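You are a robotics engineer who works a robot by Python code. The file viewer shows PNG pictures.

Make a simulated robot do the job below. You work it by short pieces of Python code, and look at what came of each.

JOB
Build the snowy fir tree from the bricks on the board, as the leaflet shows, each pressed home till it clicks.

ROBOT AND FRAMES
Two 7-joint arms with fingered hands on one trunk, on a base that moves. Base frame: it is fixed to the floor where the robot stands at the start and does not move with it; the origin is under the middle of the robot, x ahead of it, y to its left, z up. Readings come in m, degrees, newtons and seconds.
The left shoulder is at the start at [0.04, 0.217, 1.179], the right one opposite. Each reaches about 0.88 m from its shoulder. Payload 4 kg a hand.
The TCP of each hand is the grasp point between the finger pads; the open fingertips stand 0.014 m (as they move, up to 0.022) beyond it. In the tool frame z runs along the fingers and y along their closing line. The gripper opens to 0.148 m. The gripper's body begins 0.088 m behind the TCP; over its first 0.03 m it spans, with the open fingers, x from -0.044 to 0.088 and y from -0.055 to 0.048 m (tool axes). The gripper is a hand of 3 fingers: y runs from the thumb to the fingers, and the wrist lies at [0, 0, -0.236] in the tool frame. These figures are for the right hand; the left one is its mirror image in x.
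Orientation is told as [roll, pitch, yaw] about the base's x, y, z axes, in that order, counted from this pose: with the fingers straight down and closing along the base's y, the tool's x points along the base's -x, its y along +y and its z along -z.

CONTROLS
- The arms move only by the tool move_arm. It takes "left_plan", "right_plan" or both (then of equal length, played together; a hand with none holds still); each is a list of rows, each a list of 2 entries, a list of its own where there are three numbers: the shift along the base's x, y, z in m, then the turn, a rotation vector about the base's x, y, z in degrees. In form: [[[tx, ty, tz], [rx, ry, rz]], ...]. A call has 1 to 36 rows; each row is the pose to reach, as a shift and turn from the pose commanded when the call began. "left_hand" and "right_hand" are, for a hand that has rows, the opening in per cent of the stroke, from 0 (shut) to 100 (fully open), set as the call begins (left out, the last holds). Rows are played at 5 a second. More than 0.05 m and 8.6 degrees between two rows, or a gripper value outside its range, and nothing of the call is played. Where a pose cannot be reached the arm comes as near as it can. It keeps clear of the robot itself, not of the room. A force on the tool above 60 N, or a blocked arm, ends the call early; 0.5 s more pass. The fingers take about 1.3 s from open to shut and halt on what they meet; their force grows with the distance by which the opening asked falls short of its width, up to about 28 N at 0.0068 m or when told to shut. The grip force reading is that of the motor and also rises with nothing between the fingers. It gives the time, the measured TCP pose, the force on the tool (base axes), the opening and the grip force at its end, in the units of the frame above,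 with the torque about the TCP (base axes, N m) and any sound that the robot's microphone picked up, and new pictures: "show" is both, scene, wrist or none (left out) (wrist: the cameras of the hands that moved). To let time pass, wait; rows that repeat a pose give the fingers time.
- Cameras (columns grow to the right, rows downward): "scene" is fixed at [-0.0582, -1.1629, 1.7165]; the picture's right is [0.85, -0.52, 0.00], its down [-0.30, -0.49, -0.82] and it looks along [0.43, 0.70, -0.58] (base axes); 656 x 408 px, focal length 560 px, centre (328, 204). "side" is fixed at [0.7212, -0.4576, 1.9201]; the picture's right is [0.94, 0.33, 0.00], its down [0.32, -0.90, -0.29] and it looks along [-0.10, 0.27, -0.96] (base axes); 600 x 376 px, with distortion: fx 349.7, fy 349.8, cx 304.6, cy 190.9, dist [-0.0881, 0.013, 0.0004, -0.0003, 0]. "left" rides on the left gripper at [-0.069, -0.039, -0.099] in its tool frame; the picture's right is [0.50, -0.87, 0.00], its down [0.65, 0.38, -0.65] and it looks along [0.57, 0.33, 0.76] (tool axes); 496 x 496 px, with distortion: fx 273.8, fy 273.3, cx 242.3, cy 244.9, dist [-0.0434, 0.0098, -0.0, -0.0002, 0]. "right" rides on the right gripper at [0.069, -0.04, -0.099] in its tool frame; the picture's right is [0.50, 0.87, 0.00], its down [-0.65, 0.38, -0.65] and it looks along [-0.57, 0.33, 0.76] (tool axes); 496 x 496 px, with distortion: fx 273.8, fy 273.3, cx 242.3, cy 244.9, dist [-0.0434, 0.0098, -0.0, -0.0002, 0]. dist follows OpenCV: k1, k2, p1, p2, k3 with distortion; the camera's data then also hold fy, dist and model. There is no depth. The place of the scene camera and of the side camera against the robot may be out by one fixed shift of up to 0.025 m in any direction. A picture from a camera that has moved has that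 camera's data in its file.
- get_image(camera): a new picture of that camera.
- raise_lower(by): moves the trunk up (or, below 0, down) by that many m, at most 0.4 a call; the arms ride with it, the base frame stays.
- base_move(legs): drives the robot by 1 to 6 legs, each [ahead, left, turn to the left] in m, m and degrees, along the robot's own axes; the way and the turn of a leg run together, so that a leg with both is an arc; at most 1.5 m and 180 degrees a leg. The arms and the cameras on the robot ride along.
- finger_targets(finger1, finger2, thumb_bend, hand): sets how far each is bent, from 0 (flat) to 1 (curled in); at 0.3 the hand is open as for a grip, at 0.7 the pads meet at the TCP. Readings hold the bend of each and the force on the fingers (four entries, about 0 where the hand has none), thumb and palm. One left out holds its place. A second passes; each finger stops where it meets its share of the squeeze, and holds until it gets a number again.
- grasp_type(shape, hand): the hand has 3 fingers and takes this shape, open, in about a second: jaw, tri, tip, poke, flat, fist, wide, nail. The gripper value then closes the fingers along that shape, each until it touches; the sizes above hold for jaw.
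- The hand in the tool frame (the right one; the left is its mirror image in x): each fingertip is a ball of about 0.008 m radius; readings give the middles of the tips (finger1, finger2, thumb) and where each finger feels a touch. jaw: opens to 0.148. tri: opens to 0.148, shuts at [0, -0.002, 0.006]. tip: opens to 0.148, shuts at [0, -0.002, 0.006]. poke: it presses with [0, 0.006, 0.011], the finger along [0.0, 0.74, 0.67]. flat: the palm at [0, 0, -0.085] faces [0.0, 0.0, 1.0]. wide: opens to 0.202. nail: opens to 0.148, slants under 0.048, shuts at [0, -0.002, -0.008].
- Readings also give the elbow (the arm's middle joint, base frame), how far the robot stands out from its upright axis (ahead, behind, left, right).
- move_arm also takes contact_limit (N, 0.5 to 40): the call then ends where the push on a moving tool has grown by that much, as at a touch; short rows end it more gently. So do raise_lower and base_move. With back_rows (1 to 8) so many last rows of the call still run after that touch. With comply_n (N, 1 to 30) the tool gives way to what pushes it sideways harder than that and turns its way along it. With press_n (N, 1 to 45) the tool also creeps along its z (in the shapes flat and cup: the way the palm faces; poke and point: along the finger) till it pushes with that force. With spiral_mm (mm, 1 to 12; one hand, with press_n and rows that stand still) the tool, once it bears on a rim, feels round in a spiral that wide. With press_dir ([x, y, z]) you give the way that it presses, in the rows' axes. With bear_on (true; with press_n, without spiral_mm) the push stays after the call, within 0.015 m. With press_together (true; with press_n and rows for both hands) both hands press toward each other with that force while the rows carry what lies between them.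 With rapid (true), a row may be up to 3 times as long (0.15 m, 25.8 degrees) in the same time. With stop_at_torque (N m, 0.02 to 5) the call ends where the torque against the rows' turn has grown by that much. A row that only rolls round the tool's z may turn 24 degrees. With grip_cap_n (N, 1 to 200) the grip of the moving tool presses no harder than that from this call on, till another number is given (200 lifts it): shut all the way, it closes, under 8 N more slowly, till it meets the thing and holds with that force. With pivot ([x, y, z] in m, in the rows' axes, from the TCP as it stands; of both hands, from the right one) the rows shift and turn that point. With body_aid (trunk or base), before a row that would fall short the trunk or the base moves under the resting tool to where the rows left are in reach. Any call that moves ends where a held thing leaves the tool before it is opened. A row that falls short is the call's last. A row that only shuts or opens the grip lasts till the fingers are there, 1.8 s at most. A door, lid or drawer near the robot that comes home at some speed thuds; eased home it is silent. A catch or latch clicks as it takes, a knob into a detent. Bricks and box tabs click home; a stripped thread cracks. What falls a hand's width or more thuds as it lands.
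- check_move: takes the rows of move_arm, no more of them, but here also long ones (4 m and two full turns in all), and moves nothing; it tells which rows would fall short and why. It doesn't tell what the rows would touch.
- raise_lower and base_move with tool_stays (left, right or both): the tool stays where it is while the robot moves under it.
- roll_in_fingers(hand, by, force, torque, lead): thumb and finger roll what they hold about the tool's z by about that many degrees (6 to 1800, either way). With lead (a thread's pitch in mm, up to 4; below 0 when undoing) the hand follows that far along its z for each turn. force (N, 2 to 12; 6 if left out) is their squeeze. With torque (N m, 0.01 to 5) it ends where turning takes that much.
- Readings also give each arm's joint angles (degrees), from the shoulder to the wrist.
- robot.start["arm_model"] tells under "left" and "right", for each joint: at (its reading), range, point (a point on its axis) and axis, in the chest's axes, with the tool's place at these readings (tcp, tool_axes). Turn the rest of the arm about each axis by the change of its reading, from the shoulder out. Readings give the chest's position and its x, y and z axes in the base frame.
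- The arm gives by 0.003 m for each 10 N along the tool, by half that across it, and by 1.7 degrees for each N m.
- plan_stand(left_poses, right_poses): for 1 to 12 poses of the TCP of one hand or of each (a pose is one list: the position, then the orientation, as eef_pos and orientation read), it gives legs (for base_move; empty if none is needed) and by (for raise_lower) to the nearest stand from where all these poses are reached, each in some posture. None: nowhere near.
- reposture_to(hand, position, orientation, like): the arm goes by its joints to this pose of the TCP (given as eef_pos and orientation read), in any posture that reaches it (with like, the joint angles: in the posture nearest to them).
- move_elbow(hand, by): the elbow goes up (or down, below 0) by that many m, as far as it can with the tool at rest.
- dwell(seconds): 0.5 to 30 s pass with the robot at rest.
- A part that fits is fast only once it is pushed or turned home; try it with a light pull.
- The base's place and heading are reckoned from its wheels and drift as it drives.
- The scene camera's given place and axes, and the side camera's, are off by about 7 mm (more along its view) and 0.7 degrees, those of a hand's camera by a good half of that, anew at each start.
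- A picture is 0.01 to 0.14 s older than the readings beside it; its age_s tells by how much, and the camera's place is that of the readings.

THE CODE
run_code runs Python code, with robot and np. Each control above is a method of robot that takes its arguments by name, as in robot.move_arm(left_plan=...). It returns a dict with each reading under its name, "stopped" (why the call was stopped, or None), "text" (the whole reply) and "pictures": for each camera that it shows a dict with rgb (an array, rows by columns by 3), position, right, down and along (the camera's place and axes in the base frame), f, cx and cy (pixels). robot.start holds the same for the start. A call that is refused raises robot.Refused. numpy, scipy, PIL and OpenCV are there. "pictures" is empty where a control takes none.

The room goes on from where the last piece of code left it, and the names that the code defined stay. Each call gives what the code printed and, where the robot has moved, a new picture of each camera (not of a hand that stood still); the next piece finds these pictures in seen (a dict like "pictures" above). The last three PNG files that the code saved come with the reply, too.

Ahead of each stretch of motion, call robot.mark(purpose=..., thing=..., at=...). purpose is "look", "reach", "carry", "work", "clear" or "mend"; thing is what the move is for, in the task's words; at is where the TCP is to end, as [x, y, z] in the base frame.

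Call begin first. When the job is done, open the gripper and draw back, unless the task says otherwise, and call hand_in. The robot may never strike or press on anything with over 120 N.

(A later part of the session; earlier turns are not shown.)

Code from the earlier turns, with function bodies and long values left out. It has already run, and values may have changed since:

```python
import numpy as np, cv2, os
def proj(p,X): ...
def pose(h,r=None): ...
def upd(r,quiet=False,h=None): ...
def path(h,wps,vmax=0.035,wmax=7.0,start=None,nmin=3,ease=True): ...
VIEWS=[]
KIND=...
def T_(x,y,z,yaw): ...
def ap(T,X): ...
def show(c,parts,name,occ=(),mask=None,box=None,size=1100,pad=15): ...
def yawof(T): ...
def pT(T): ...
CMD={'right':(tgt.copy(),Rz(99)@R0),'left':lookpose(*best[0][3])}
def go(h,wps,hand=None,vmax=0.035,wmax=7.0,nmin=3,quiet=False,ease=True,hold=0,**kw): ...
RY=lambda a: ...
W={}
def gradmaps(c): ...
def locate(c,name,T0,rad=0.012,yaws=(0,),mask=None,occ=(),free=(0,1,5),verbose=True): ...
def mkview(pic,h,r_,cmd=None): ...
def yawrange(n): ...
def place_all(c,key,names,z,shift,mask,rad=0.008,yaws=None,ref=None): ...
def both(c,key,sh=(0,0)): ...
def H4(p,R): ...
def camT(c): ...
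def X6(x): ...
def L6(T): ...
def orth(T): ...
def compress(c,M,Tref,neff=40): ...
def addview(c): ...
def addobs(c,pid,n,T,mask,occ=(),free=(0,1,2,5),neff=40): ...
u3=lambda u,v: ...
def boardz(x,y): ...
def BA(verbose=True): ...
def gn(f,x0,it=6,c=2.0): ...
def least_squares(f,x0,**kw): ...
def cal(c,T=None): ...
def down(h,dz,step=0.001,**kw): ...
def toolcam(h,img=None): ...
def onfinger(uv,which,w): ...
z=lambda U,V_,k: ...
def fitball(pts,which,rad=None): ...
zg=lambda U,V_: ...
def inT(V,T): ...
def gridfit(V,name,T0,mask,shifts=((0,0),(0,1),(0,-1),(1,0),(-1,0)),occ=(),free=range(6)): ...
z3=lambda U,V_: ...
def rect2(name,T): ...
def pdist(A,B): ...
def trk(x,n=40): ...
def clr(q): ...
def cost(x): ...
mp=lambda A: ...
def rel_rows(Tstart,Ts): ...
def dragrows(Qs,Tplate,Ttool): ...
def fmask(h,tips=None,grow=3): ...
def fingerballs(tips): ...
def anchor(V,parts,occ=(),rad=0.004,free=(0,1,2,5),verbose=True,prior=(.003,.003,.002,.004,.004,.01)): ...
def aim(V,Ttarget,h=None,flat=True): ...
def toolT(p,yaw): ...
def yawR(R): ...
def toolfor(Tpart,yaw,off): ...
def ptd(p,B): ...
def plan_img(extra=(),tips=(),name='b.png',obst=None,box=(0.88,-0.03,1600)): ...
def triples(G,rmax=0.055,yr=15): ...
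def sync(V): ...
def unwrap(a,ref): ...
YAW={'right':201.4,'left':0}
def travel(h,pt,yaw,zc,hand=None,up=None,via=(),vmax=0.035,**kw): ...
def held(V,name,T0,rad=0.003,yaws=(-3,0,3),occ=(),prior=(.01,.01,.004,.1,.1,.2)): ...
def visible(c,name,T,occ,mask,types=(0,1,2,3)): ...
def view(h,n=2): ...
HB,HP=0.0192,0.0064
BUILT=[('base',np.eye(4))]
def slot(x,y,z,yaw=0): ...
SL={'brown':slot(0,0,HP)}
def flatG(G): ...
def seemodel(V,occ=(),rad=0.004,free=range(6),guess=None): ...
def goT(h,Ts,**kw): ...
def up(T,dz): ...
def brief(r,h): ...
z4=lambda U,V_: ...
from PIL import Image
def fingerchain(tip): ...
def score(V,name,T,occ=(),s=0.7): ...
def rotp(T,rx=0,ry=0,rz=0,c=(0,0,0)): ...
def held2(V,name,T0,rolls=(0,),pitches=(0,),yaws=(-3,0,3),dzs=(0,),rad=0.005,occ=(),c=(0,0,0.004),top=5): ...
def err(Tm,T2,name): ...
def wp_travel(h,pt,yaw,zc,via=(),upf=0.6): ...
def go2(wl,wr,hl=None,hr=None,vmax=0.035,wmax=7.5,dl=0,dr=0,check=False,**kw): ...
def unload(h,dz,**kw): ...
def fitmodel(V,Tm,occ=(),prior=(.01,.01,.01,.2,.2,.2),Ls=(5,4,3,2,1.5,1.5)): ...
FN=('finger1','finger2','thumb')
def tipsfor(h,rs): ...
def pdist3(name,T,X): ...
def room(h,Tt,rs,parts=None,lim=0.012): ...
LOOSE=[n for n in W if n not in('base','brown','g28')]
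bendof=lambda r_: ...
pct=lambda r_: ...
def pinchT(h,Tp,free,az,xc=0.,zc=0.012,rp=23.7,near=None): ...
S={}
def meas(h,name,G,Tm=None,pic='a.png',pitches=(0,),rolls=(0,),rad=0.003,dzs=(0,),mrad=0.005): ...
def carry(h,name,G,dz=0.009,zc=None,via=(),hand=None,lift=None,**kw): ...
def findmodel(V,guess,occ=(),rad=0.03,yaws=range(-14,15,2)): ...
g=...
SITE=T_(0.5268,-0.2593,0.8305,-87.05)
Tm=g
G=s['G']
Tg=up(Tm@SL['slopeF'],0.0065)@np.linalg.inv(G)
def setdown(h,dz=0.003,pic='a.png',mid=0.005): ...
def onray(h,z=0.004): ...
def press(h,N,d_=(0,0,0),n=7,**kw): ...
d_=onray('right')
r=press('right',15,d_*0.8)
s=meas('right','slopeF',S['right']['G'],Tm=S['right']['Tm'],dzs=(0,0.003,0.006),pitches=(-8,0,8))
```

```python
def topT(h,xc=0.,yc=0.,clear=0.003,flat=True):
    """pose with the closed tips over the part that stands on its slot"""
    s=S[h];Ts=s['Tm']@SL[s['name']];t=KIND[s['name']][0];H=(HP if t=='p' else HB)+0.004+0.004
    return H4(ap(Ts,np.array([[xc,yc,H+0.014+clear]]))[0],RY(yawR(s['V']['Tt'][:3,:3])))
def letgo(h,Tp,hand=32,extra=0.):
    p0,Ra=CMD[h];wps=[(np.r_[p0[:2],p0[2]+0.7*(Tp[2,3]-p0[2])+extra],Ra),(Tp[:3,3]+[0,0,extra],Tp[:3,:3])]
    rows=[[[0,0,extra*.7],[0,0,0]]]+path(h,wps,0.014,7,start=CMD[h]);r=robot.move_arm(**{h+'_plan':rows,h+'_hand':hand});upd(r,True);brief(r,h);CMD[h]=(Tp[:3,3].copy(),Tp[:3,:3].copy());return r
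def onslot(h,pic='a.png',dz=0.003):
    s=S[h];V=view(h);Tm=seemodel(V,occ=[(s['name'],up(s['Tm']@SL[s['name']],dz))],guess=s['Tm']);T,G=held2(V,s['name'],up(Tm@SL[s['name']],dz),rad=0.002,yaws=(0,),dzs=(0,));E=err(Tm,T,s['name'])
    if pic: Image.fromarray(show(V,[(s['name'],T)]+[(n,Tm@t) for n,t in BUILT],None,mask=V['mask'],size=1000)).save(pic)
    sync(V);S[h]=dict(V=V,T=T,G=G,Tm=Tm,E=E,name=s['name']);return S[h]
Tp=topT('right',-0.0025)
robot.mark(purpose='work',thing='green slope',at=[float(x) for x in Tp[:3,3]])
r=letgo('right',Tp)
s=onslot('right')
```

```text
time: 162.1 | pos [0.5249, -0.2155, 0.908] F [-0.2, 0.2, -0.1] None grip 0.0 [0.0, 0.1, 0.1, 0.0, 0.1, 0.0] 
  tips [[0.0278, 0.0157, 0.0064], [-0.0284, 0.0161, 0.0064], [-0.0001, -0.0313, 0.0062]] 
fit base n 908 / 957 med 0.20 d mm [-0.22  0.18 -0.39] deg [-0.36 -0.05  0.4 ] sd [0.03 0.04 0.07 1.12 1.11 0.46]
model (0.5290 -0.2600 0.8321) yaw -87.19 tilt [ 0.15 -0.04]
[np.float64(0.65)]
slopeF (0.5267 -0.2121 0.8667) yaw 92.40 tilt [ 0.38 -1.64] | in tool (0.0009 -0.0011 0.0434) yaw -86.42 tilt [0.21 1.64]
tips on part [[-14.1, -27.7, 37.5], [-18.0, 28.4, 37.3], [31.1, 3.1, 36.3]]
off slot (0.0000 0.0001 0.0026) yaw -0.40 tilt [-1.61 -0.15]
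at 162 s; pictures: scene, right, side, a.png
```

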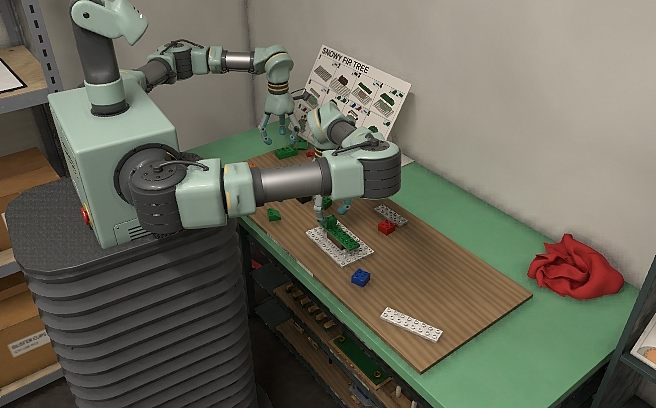

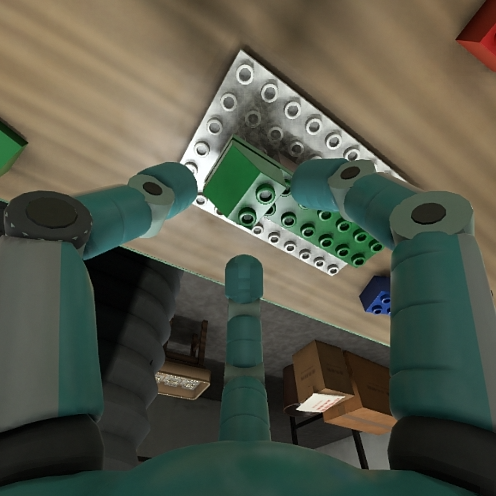

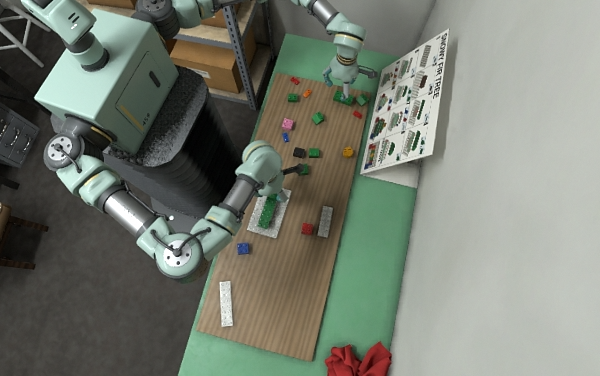

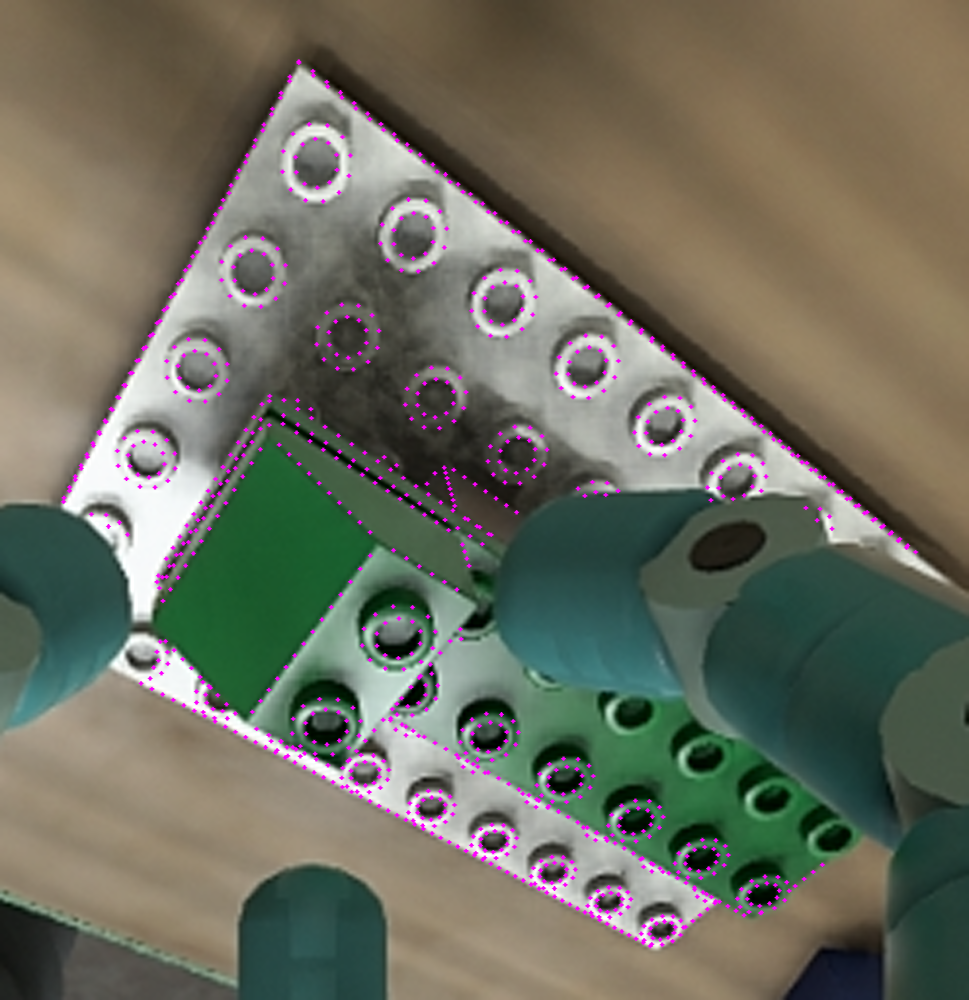

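```python
def toppress(h,N,xc=0.,yc=0.,hand=4,n=8,pic='a.png'):
    s=S[h];t=KIND[s['name']][0];H=(HP if t=='p' else HB)+0.004
    Tp=H4(ap(s['Tm']@SL[s['name']],np.array([[xc,yc,H+s['E'][2,3]+0.014+0.003]]))[0],RY(yawR(s['V']['Tt'][:3,:3])));Tp[2,3]=min(Tp[2,3],s['V']['Tt'][2,3])
    r=goT(h,[Tp],hand=hand,quiet=True,nmin=4);brief(r,h)
    r=press(h,N,n=n);return r
r=toppress('right',18,-0.0025)
s=onslot('right',dz=0.0005)
```

```text
time: 164.6 | pos [0.5257, -0.2178, 0.9051] F [-0.2, 0.5, 0.5] None grip 0.1 [0.0, 0.0, 0.0, 0.0, 0.1, 0.0] 
  tips [[0.0091, 0.005, 0.0057], [-0.0089, 0.0054, 0.0054], [0.0002, -0.0107, 0.0064]] 
time: 166.7 | heard: click | pos [0.5267, -0.218, 0.9016] F [-0.7, -1.6, 19.9] [-0.12, -1.56, 14.48] grip 0.1 [8.3, 11.2, 0.0, 0.0, 0.0, 0.1] 
  tips [[0.0079, 0.0052, 0.0051], [-0.0089, 0.0054, 0.0054], [0.0002, -0.0107, 0.0064]] [[0.0065, 0.0044, 0.0147], [-0.0077, 0.0042, 0.0151], None]
fit base n 847 / 888 med 0.20 d mm [-0.15 -0.26 -2.21] deg [-0.14 -0.08 -0.  ] sd [0.03 0.04 0.08 1.24 1.26 0.44]
model (0.5295 -0.2596 0.8299) yaw -87.20 tilt [0.07 0.1 ]
[np.float64(0.57)]
slopeF (0.5270 -0.2110 0.8619) yaw 91.88 tilt [ 0.22 -1.46] | in tool (-0.0003 -0.0034 0.0390) yaw -85.88 tilt [0.33 1.58]
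tips on part [[-7.1, -8.6, 34.2], [-8.5, 8.2, 33.8], [8.2, 0.2, 32.4]]
off slot (0.0006 0.0001 0.0000) yaw -0.92 tilt [-1.57 -0.07]
at 167 s; pictures: scene, right, side, a.png
```

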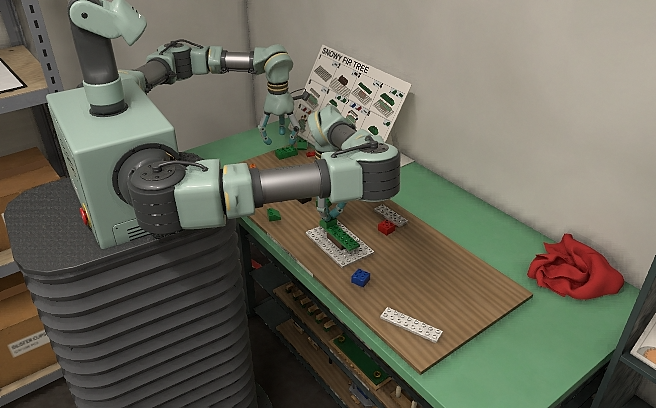

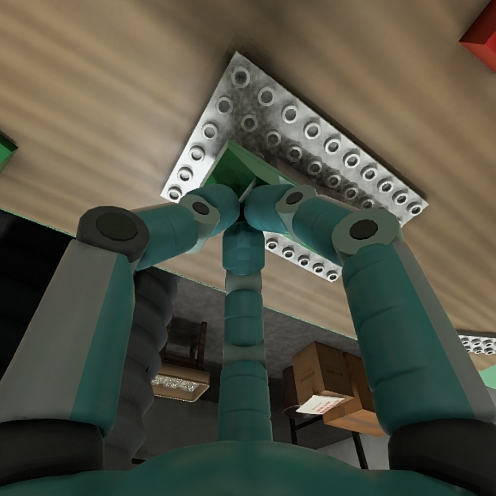

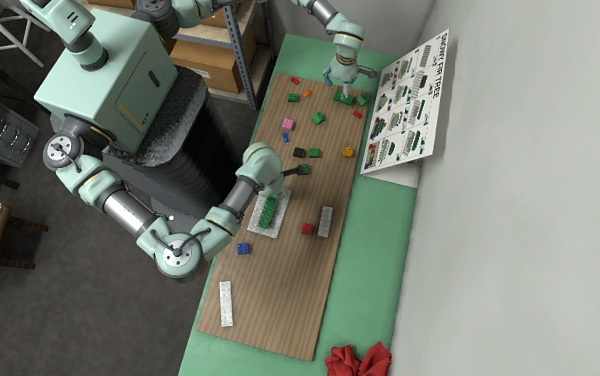

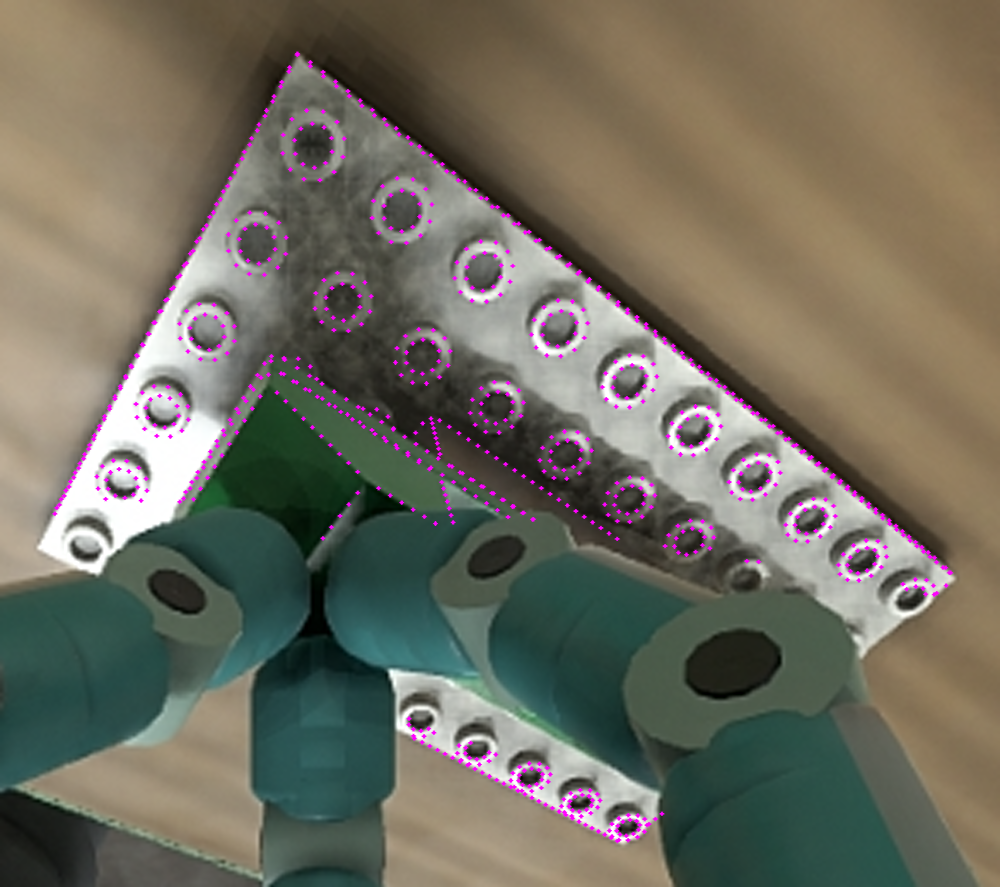

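```python
BUILT.append(('slopeF',SL['slopeF']));LOOSE.remove('slopeF')
def rise(h,N,dz,hand=None):
    """off the work after a press of N newtons"""
    p0,Ra=CMD[h];CMD[h]=(p0-[0,0,0.0005*N],Ra);r=go(h,[(p0+[0,0,dz],Ra)],vmax=0.02,quiet=True,hand=hand);brief(r,h);return r
robot.mark(purpose='clear',thing='green slope',at=[float(x) for x in CMD['right'][0]+[0,0,0.015]])
r=rise('right',19,0.016)
VL=view('left')
def drawfingers(V,col=(255,0,255),s=2):
    im=cv2.resize(V['rgb'],None,fx=s,fy=s,interpolation=cv2.INTER_CUBIC)
    for t in V['r'][V['hand']+'_fingertips']:
        ch=fingerchain(t)
        for X,rr in((ch[3],0.010),(ch[2],0.003),(ch[1],0.003)):
            Xw=ap(V['Tt'],np.array([X]))[0];dv=Xw-V['position'];dv/=np.linalg.norm(dv);u=np.cross(dv,[0.3,0.5,0.1]);u/=np.linalg.norm(u);v=np.cross(dv,u)
            for th in np.arange(24)*np.pi/12:
                q=proj(V,np.array([Xw+rr*(np.cos(th)*u+np.sin(th)*v)]))[0];cv2.circle(im,(int((q[0]+.5)*s),int((q[1]+.5)*s)),1,col,-1)
    return im
Vr=cal([c_ for c_ in VIEWS if c_['hand']=='right' and abs(c_['r']['time']-162.1)<.05][0])
Image.fromarray(np.vstack([drawfingers(VL,s=3)[400:1100,0:1400],drawfingers(Vr,s=3)[400:1100,0:1400]])).save('a.png')
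```

```text
time: 167.9 | pos [0.5258, -0.2174, 0.9189] F [-0.1, -1.0, 1.0] None grip 0.1 [0.1, 0.0, 0.0, 0.0, 0.0, 0.0] 
  tips [[0.0103, 0.0059, 0.0072], [-0.0104, 0.0058, 0.0059], [0.0002, -0.0107, 0.0064]]
at 168 s; pictures: scene, right, side, a.png
```

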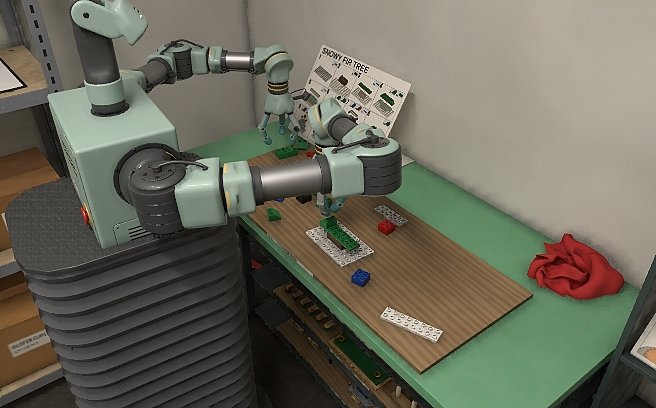

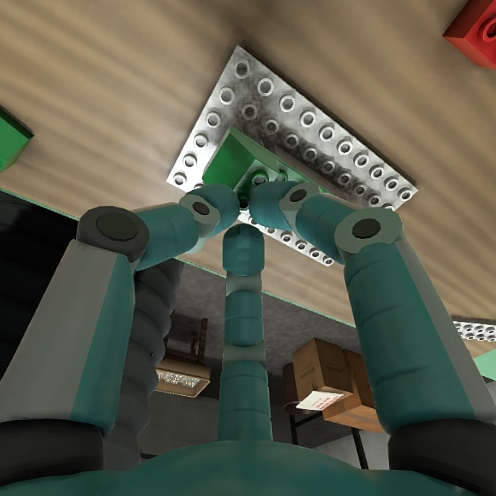

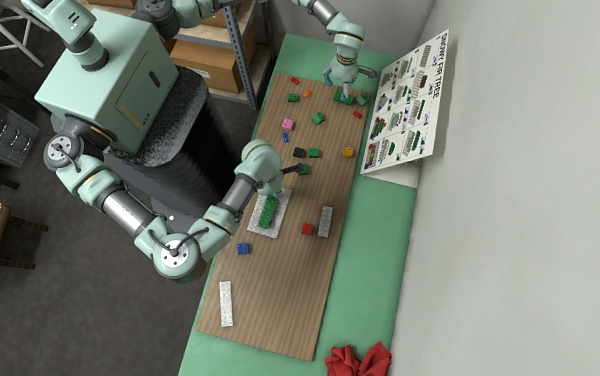

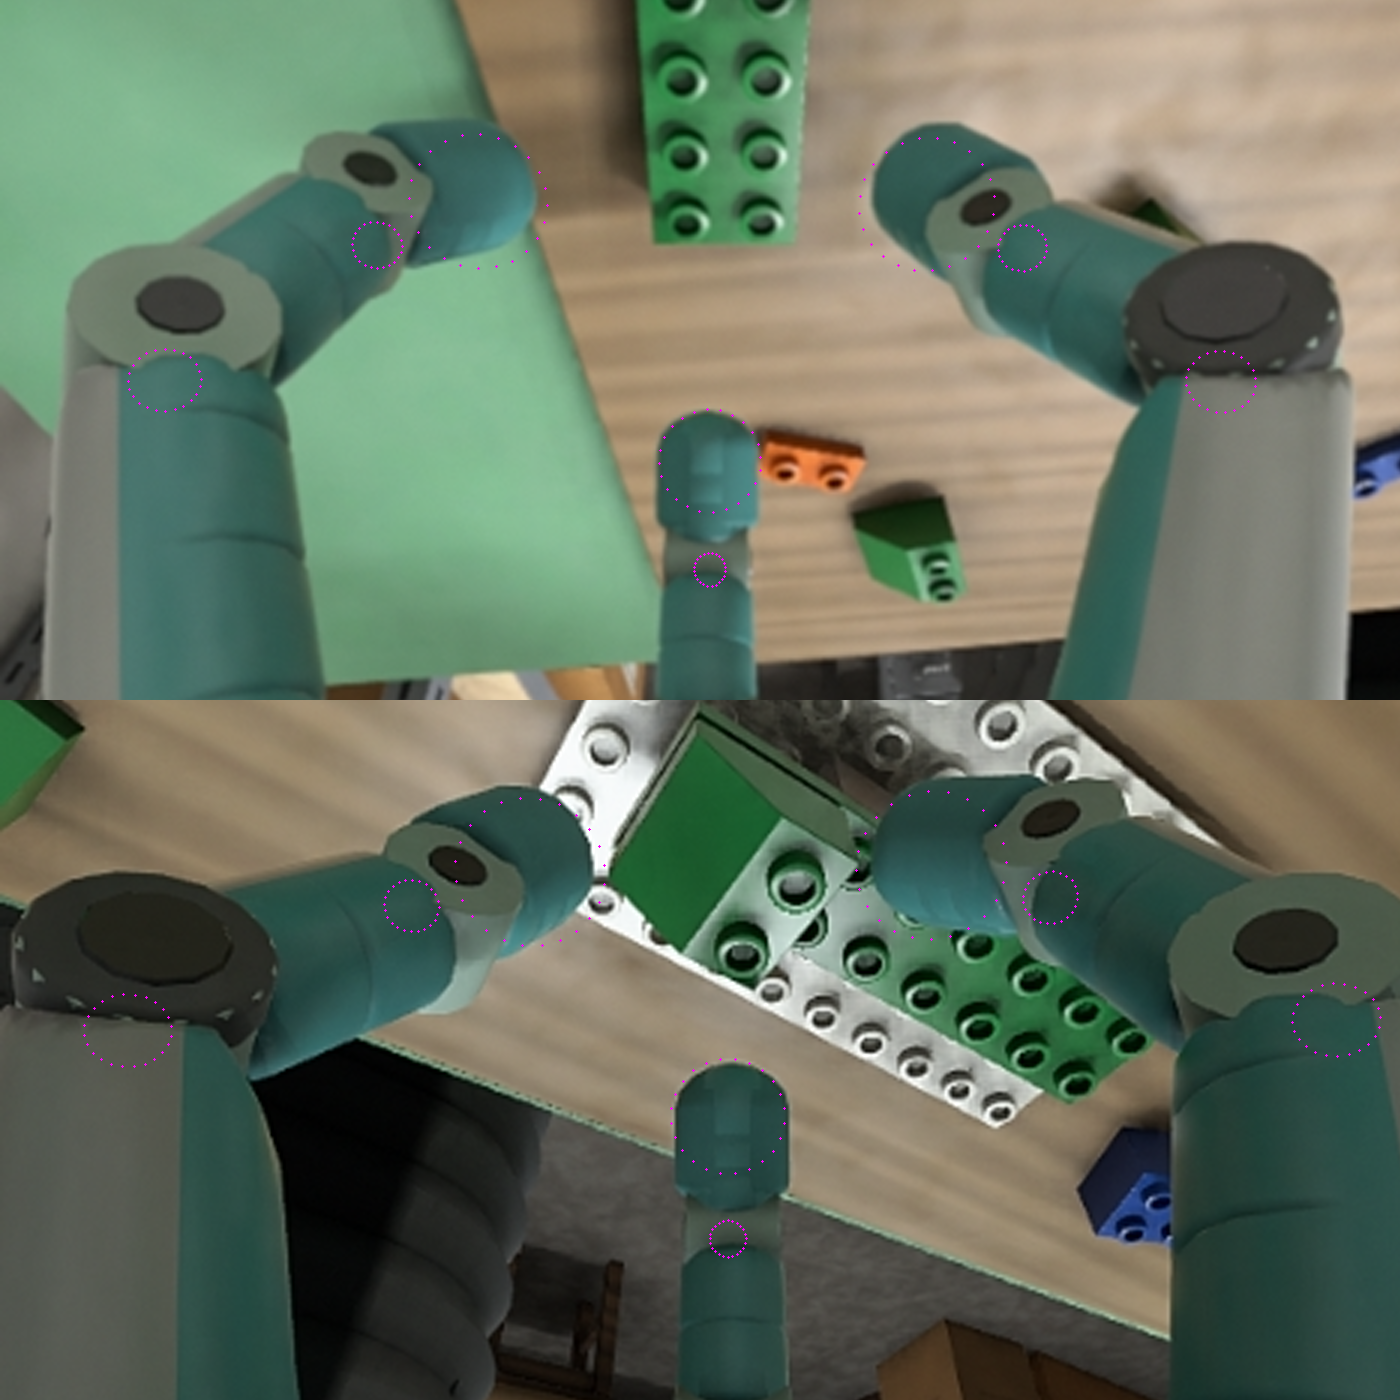

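```python
sync(VL)
T=locate(VL,'g24',W['g24'],rad=0.006,yaws=(-3,0,3),mask=VL['mask'],free=(0,1,2,5));print(pT(T),pT(inT(VL,T)),score(VL,'g24',T));W['g24']=T
az_=0 if abs(unwrap(yawof(T),180)-180)<90 else 180
Tgr,psi=pinchT('left',T,'finger2',az_,0.,zc=0.0125);print(pT(Tgr),psi,room('left',Tgr,(34,34,34)))
Tw=toolfor(W['w28'],115.8,(0,-0.0085,0.052))
wr=wp_travel('right',Tw[:3,3],115.8,0.925)
wl=[(Tgr[:3,3]+[0,0,0.03],Tgr[:3,:3]),(Tgr[:3,3],Tgr[:3,:3])]
a,b=go2(wl,wr,check=True,dl=4)
```

```text
fit g24 n 237 / 292 med 0.16 d mm [-0.55  0.25 -1.22] deg [ 0.    0.   -0.01] sd [0.11 0.03 0.23 1.68]
(0.6259 0.1982 0.8285) yaw 177.73 tilt [-0.08  0.08] (-0.0095 -0.0091 0.0689) yaw 29.81 tilt [-0.    0.05] 0.6882070480300035
(0.6140 0.1987 0.8470) yaw -152.27 tilt [0. 0.] 27.72929714771098 [('finger1', 'g24', np.float64(4.1)), ('finger2', 'g24', np.float64(4.5)), ('thumb', 'g24', np.float64(4.2))]
14 every row is in reach
left fingertips at the last pose, as now bent (base frame): [[0.635, 0.23, 0.843], [0.575, 0.198, 0.843], [0.632, 0.162, 0.843]]
right fingertips at the last pose, as now bent (base frame): [[0.499, -0.586, 0.877], [0.491, -0.568, 0.879], [0.51, -0.57, 0.879]]
at 168 s; pictures: scene, side
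```

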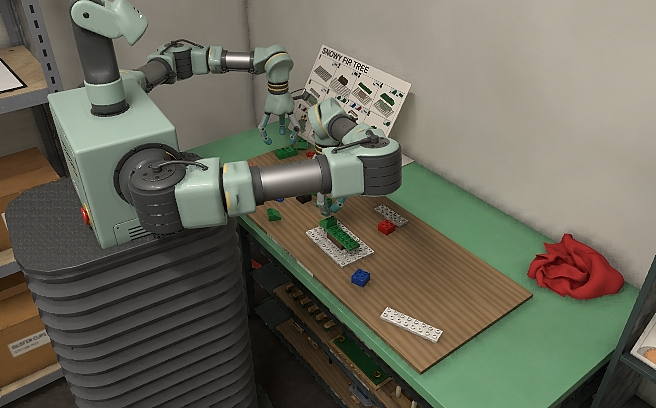

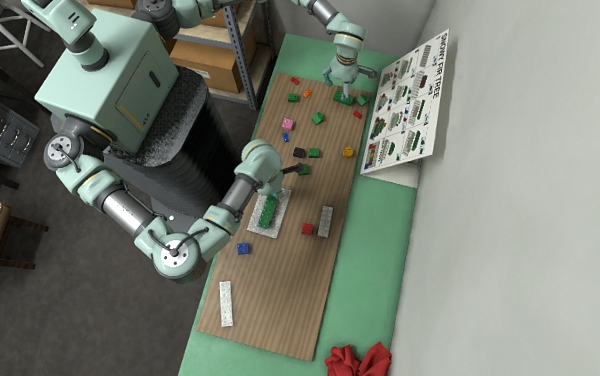

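```python
def go2(wl,wr,hl=None,hr=None,vl=0.035,vr=0.035,wmax=7.5,dl=0,dr=0,check=False,**kw):
    """both hands at once; dl, dr: rows that a hand waits at first"""
    Z=[[0.,0.,0.],[0.,0.,0.]]
    a=path('left',wl,vl,wmax,start=CMD['left']);b=path('right',wr,vr,wmax,start=CMD['right']);n=min(36,max(len(a)+dl,len(b)+dr))
    a=[Z]*dl+path('left',wl,vl,wmax,start=CMD['left'],nmin=min(n-dl,int(len(a)*1.4)));b=[Z]*dr+path('right',wr,vr,wmax,start=CMD['right'],nmin=min(n-dr,int(len(b)*1.4)))
    a+=[a[-1]]*(n-len(a));b+=[b[-1]]*(n-len(b))
    t=robot.check_move(left_plan=a,right_plan=b)['text']
    if check or 'every row is in reach' not in t: print(n,t);assert check;return a,b
    k=dict(left_plan=a,right_plan=b)
    if hl is not None:k['left_hand']=hl
    if hr is not None:k['right_hand']=hr
    r=robot.move_arm(**k,**kw);upd(r,True)
    for h,w in(('left',wl),('right',wr)):
        CMD[h]=(np.array(w[-1][0],float),w[-1][1]) if not r['stopped'] else pose(h);brief(r,h)
    return r
robot.mark(purpose='reach',thing='green 2x4 brick',at=[float(x) for x in Tgr[:3,3]])
r=go2(wl,wr,hl=35,hr=37,vl=0.012,dl=3);YAW['right']=115.8;YAW['left']=psi
def around(h,name,T0,pic='a.png'):
    V=view(h);T=locate(V,name,T0,rad=0.003,yaws=(-2,0,2),mask=V['mask'],free=(0,1,2,5));print(pT(T),pT(inT(V,T)),round(score(V,name,T),2))
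    print((ap(np.linalg.inv(inT(V,T)),np.array(V['r'][h+'_fingertips']))*1e3).round(1).tolist())
    if pic: show(V,[(name,T)],pic,mask=V['mask'],pad=90,size=800)
    sync(V);return V,T
VL,T=around('left','g24',T)
```

```text
time: 171.8 | pos [0.614, 0.1955, 0.8483] F [0.1, 0.9, 0.7] None grip 0.0 [0.0, 0.0, 0.0, 0.0, 0.1, 0.0] 
  tips [[-0.0284, 0.0178, 0.0058], [0.0289, 0.017, 0.0062], [0.0004, -0.0336, 0.0066]] 
time: 171.8 | pos [0.4998, -0.5747, 0.8853] F [-0.7, 0.1, 0.3] None grip 0.0 [0.0, 0.0, 0.0, 0.0, 0.0, 0.1] 
  tips [[0.0299, 0.0184, 0.0061], [-0.0307, 0.0188, 0.0056], [-0.0004, -0.0347, 0.0057]] 
fit g24 n 249 / 283 med 0.16 d mm [0.94 0.03 1.39] deg [ 0.    0.   -0.01] sd [0.08 0.03 0.12 1.4 ]
(0.6252 0.1980 0.8299) yaw 177.72 tilt [-0.08  0.08] (-0.0108 -0.0043 0.0185) yaw 29.75 tilt [-0.06  0.19] 0.71
[[-4.3, -27.9, 12.8], [45.1, 1.2, 12.4], [-4.8, 31.0, 11.8]]
at 172 s; pictures: scene, right, left, side, a.png
```

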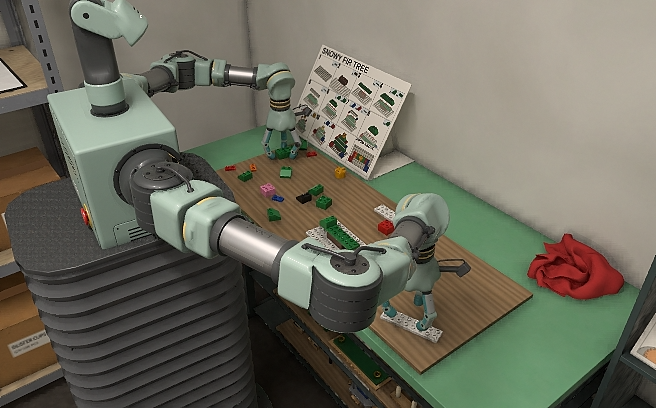

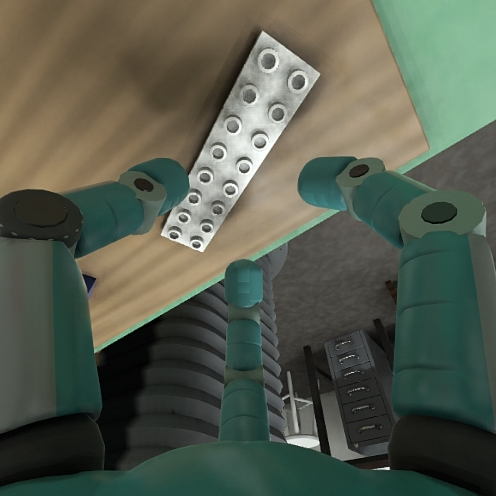

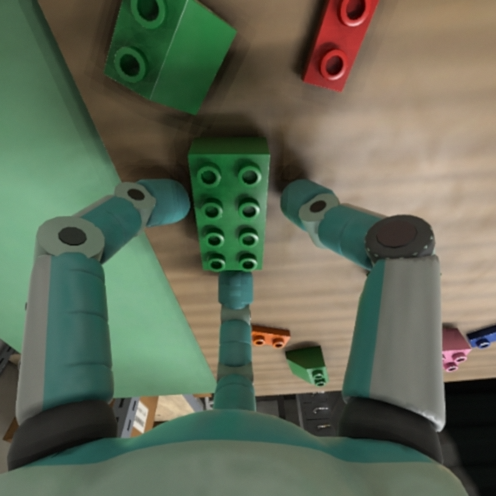

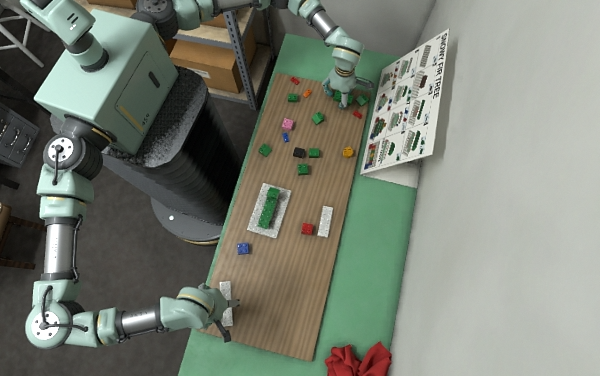

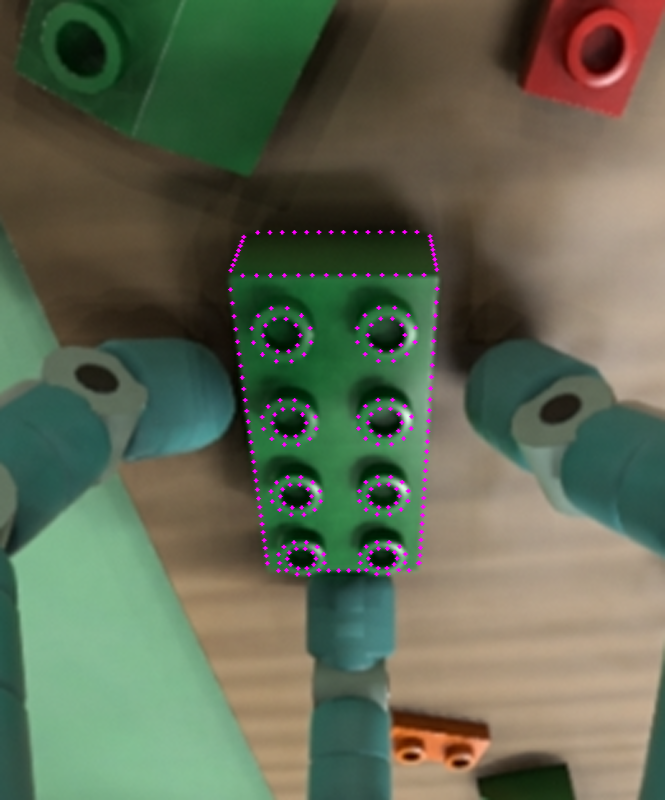

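```python
def pinch(h,free,b=0.645):
    k={('thumb_bend' if f=='thumb' else f):b for f in FN if f!=free};r=robot.finger_targets(hand=h,**k);upd(r,True);brief(r,h);print(r[h+'_bend']);return r
r=pinch('left','finger2')
VL=view('left');T2,GL=held2(VL,'g24',T,rad=0.004);sync(VL)
show(VL,[('g24',T2)],'a.png',mask=VL['mask'],pad=60,size=800);
```

```text
time: 173.1 | pos [0.613, 0.1957, 0.8513] F [-1.4, -1.6, 7.8] [-1.44, -0.83, 4.45] grip 0.0 [0.1, 0.0, 0.0, 0.1, 0.1, 0.0] 
  tips [[-0.0182, 0.0125, 0.0068], [0.0289, 0.017, 0.0062], [0.0005, -0.0222, 0.0071]] 
[0.62, 0.56, 0.64]
[np.float64(0.68)]
g24 (0.6270 0.1963 0.8298) yaw -179.99 tilt [ 0.  -0.5] | in tool (-0.0125 -0.0061 0.0212) yaw 27.35 tilt [ 0.04 -0.53]
tips on part [[3.5, -19.2, 14.2], [47.4, -1.6, 14.8], [4.2, 20.2, 14.3]]
at 173 s; pictures: scene, left, side, a.png
```

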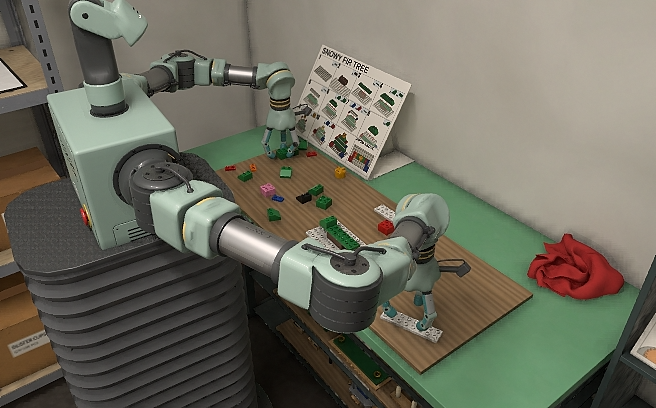

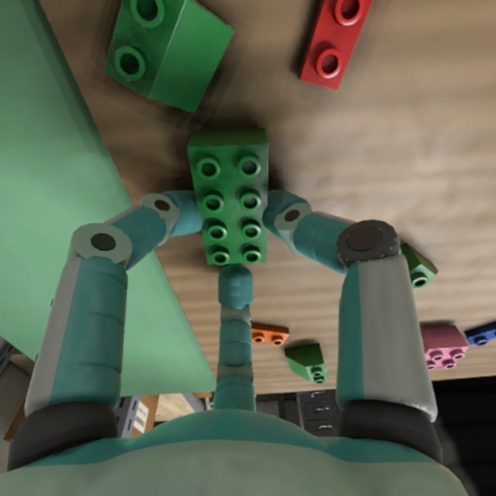

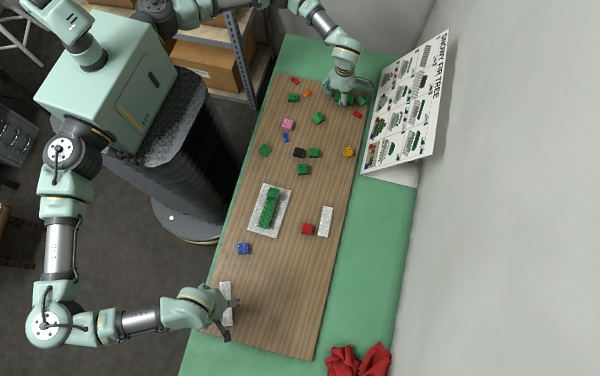

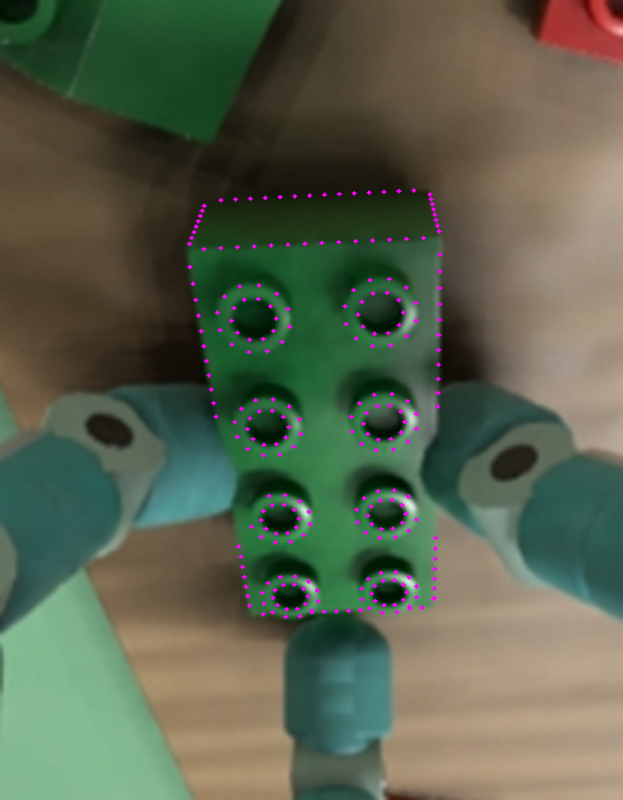

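```python
def lift(h,name,G,dz=0.02,F=7):
    p0,Ra=CMD[h];CMD[h]=(p0-[0,0,0.0003*F],Ra);r=go(h,[(p0+[0,0,dz],Ra)],vmax=0.015,quiet=True);brief(r,h)
    V=view(h);T,G2=held2(V,name,V['Tt']@G,pitches=(-8,0,8),rad=0.004,top=3);sync(V);return r,G2
def carry(h,name,G,dz=0.009,off=(0,0),zc=None,via=(),near=None,hand=None):
    Tt=SITE@T_(off[0],off[1],dz,0)@SL[name]@np.linalg.inv(G);p0,Ra=CMD[h];y0=unwrap(yawR(Ra),YAW[h]);y1=unwrap(yawR(Tt[:3,:3]),y0 if near is None else near)
    top=max(t[2,3]+(HP if KIND[n][0]=='p' else HB)+0.004 for n,t in BUILT)+0.8305
    zc=zc or max(p0[2],Tt[2,3]+0.008,top+G[2,3]+0.012)
    wps=wp_travel(h,Tt[:3,3],y1,zc,via=via,upf=0.45);wps[-1]=(Tt[:3,3],Tt[:3,:3])
    if len(wps)==1: wps=[(np.r_[(p0[:2]+Tt[:2,3])/2,zc],RY((y0+y1)/2))]+wps
    rows=path(h,wps,0.035,7.0,start=CMD[h]);t=robot.check_move(**{h+'_plan':rows})['text'];print(len(rows),'rows, yaw',round(y0),'->',round(y1),'zc',round(zc,3),t.split('\n')[0])
    assert 'every row is in reach' in t
    robot.mark(purpose='carry',thing=NAME[name],at=[float(x) for x in Tt[:3,3]])
    r=go(h,wps,quiet=True,hand=hand);YAW[h]=y1;brief(r,h);return r
NAME={'g24':'green 2x4 brick','w28':'white 2x8 plate','g22':'green 2x2 brick','w26':'white 2x6 plate','yellow':'yellow round brick','red22':'red 2x2 brick','blue22':'blue 2x2 brick','red12a':'red 1x2 plate','red12b':'red 1x2 plate','orange':'orange 1x2 plate','blue12':'blue 1x2 plate',**{'slope'+k:'green slope' for k in 'ABCDEF'}}
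SITE=T_(0.5285,-0.2597,0.8305,-87.15)
robot.mark(purpose='carry',thing='green 2x4 brick',at=[0.527,-0.27,0.89])
r,GL=lift('left','g24',GL)
if min(sorted(r['left_finger forces'])[-2:])>4:
    r=carry('left','g24',GL,dz=0.010,off=(0.005,0))
    s=meas('left','g24',GL,mrad=0.008)
```

```text
time: 174.5 | pos [0.6134, 0.1968, 0.8711] F [-1.2, 0.1, 0.0] None grip 10.4 [10.2, 0.0, 0.0, 0.0, 10.2, 0.1] 
  tips [[-0.0188, 0.0115, 0.007], [0.0289, 0.017, 0.0062], [0.0003, -0.0198, 0.007]] [[-0.0192, 0.007, 0.0127], None, [-0.0002, -0.0182, 0.0074]]
[np.float64(0.71), np.float64(0.71), np.float64(0.71)]
g24 (0.6288 0.1966 0.8496) yaw 176.96 tilt [-0.53  2.28] | in tool (-0.0127 -0.0073 0.0213) yaw 30.43 tilt [-0.61  2.21]
tips on part [[4.1, -18.7, 15.1], [48.0, 0.7, 15.6], [4.7, 17.9, 13.6]]
19 rows, yaw 27 -> 123 zc 0.919 every row is in reach
time: 179.2 | pos [0.5299, -0.2788, 0.8953] F [1.2, 0.2, -0.9] None grip 9.8 [10.1, 0.0, 0.0, 0.1, 10.0, 0.0] 
  tips [[-0.0188, 0.0115, 0.007], [0.0289, 0.017, 0.0062], [0.0003, -0.0198, 0.007]] [[-0.0198, 0.0064, 0.0125], None, [-0.0008, -0.0192, 0.0076]]
[np.float64(0.72)]
g24 (0.5273 -0.2639 0.8738) yaw -87.41 tilt [-0.39  0.  ] | in tool (-0.0125 -0.0074 0.0218) yaw 31.05 tilt [-0.93  2.62]
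tips on part [[4.2, -18.7, 15.8], [47.9, 1.2, 16.0], [4.5, 17.9, 14.0]]
fit base n 702 / 790 med 0.22 d mm [0.33 0.56 0.58] deg [ 0.05  0.15 -0.13] sd [0.03 0.03 0.07 0.72 0.79 0.48]
model (0.5285 -0.2612 0.8311) yaw -87.28 tilt [ 0.15 -0.05]
off slot (0.0026 -0.0014 0.0107) yaw -0.13 tilt [-0.08 -0.54]
at 179 s; pictures: scene, left, side, a.png
```

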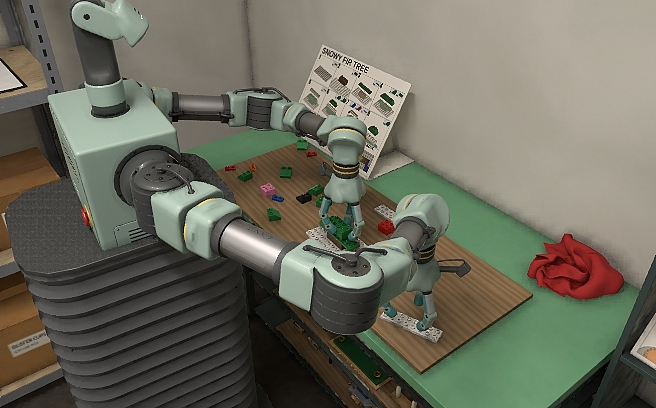

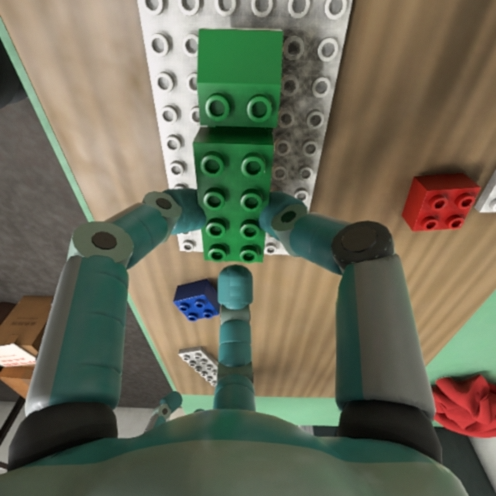

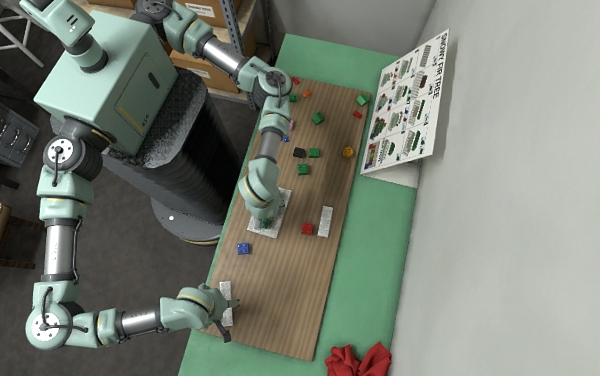

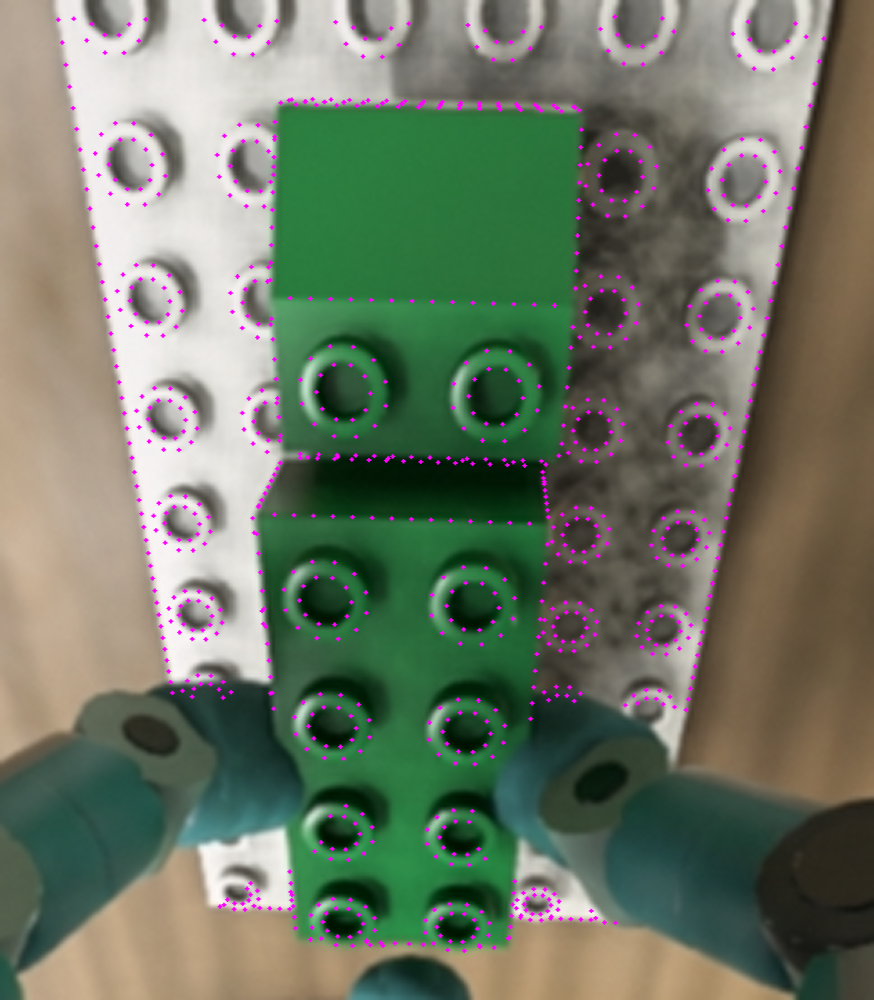

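```python
def mk2(h,purpose,dz=0.003):
    s=S[h];robot.mark(purpose=purpose,thing=NAME[s['name']],at=[float(x) for x in (up(s['Tm']@SL[s['name']],dz)@np.linalg.inv(s['G']))[:3,3]])
mk2('left','carry');s=setdown('left',dz=0.0025);d_=onray('left')
```

```text
time: 181.0 | pos [0.5308, -0.2747, 0.8864] F [-0.4, -0.1, 1.8] None grip 4.7 [4.6, 0.0, 0.1, 0.1, 4.1, 0.0] 
  tips [[-0.0192, 0.0122, 0.0067], [0.0289, 0.017, 0.0062], [0.0005, -0.02, 0.0059]] [[-0.0182, 0.0092, 0.0096], None, [-0.0016, -0.0182, 0.0067]]
[np.float64(0.69)]
g24 (0.5291 -0.2594 0.8649) yaw -87.48 tilt [-0.25 -0.1 ] | in tool (-0.0128 -0.0071 0.0208) yaw 31.14 tilt [-1.38  2.74]
tips on part [[4.4, -19.0, 15.1], [48.1, 1.7, 14.7], [4.6, 18.7, 13.9]]
fit base n 776 / 868 med 0.22 d mm [ 0.24  0.14 -1.38] deg [ 0.07  0.03 -0.12] sd [0.02 0.03 0.06 0.63 0.7  0.39]
model (0.5290 -0.2591 0.8297) yaw -87.40 tilt [ 0.18 -0.12]
off slot (0.0002 -0.0000 0.0032) yaw -0.08 tilt [-0.04 -0.43]
on ray [-0.33  0.03  4.  ]
at 181 s; pictures: scene, left, side, a.png
```

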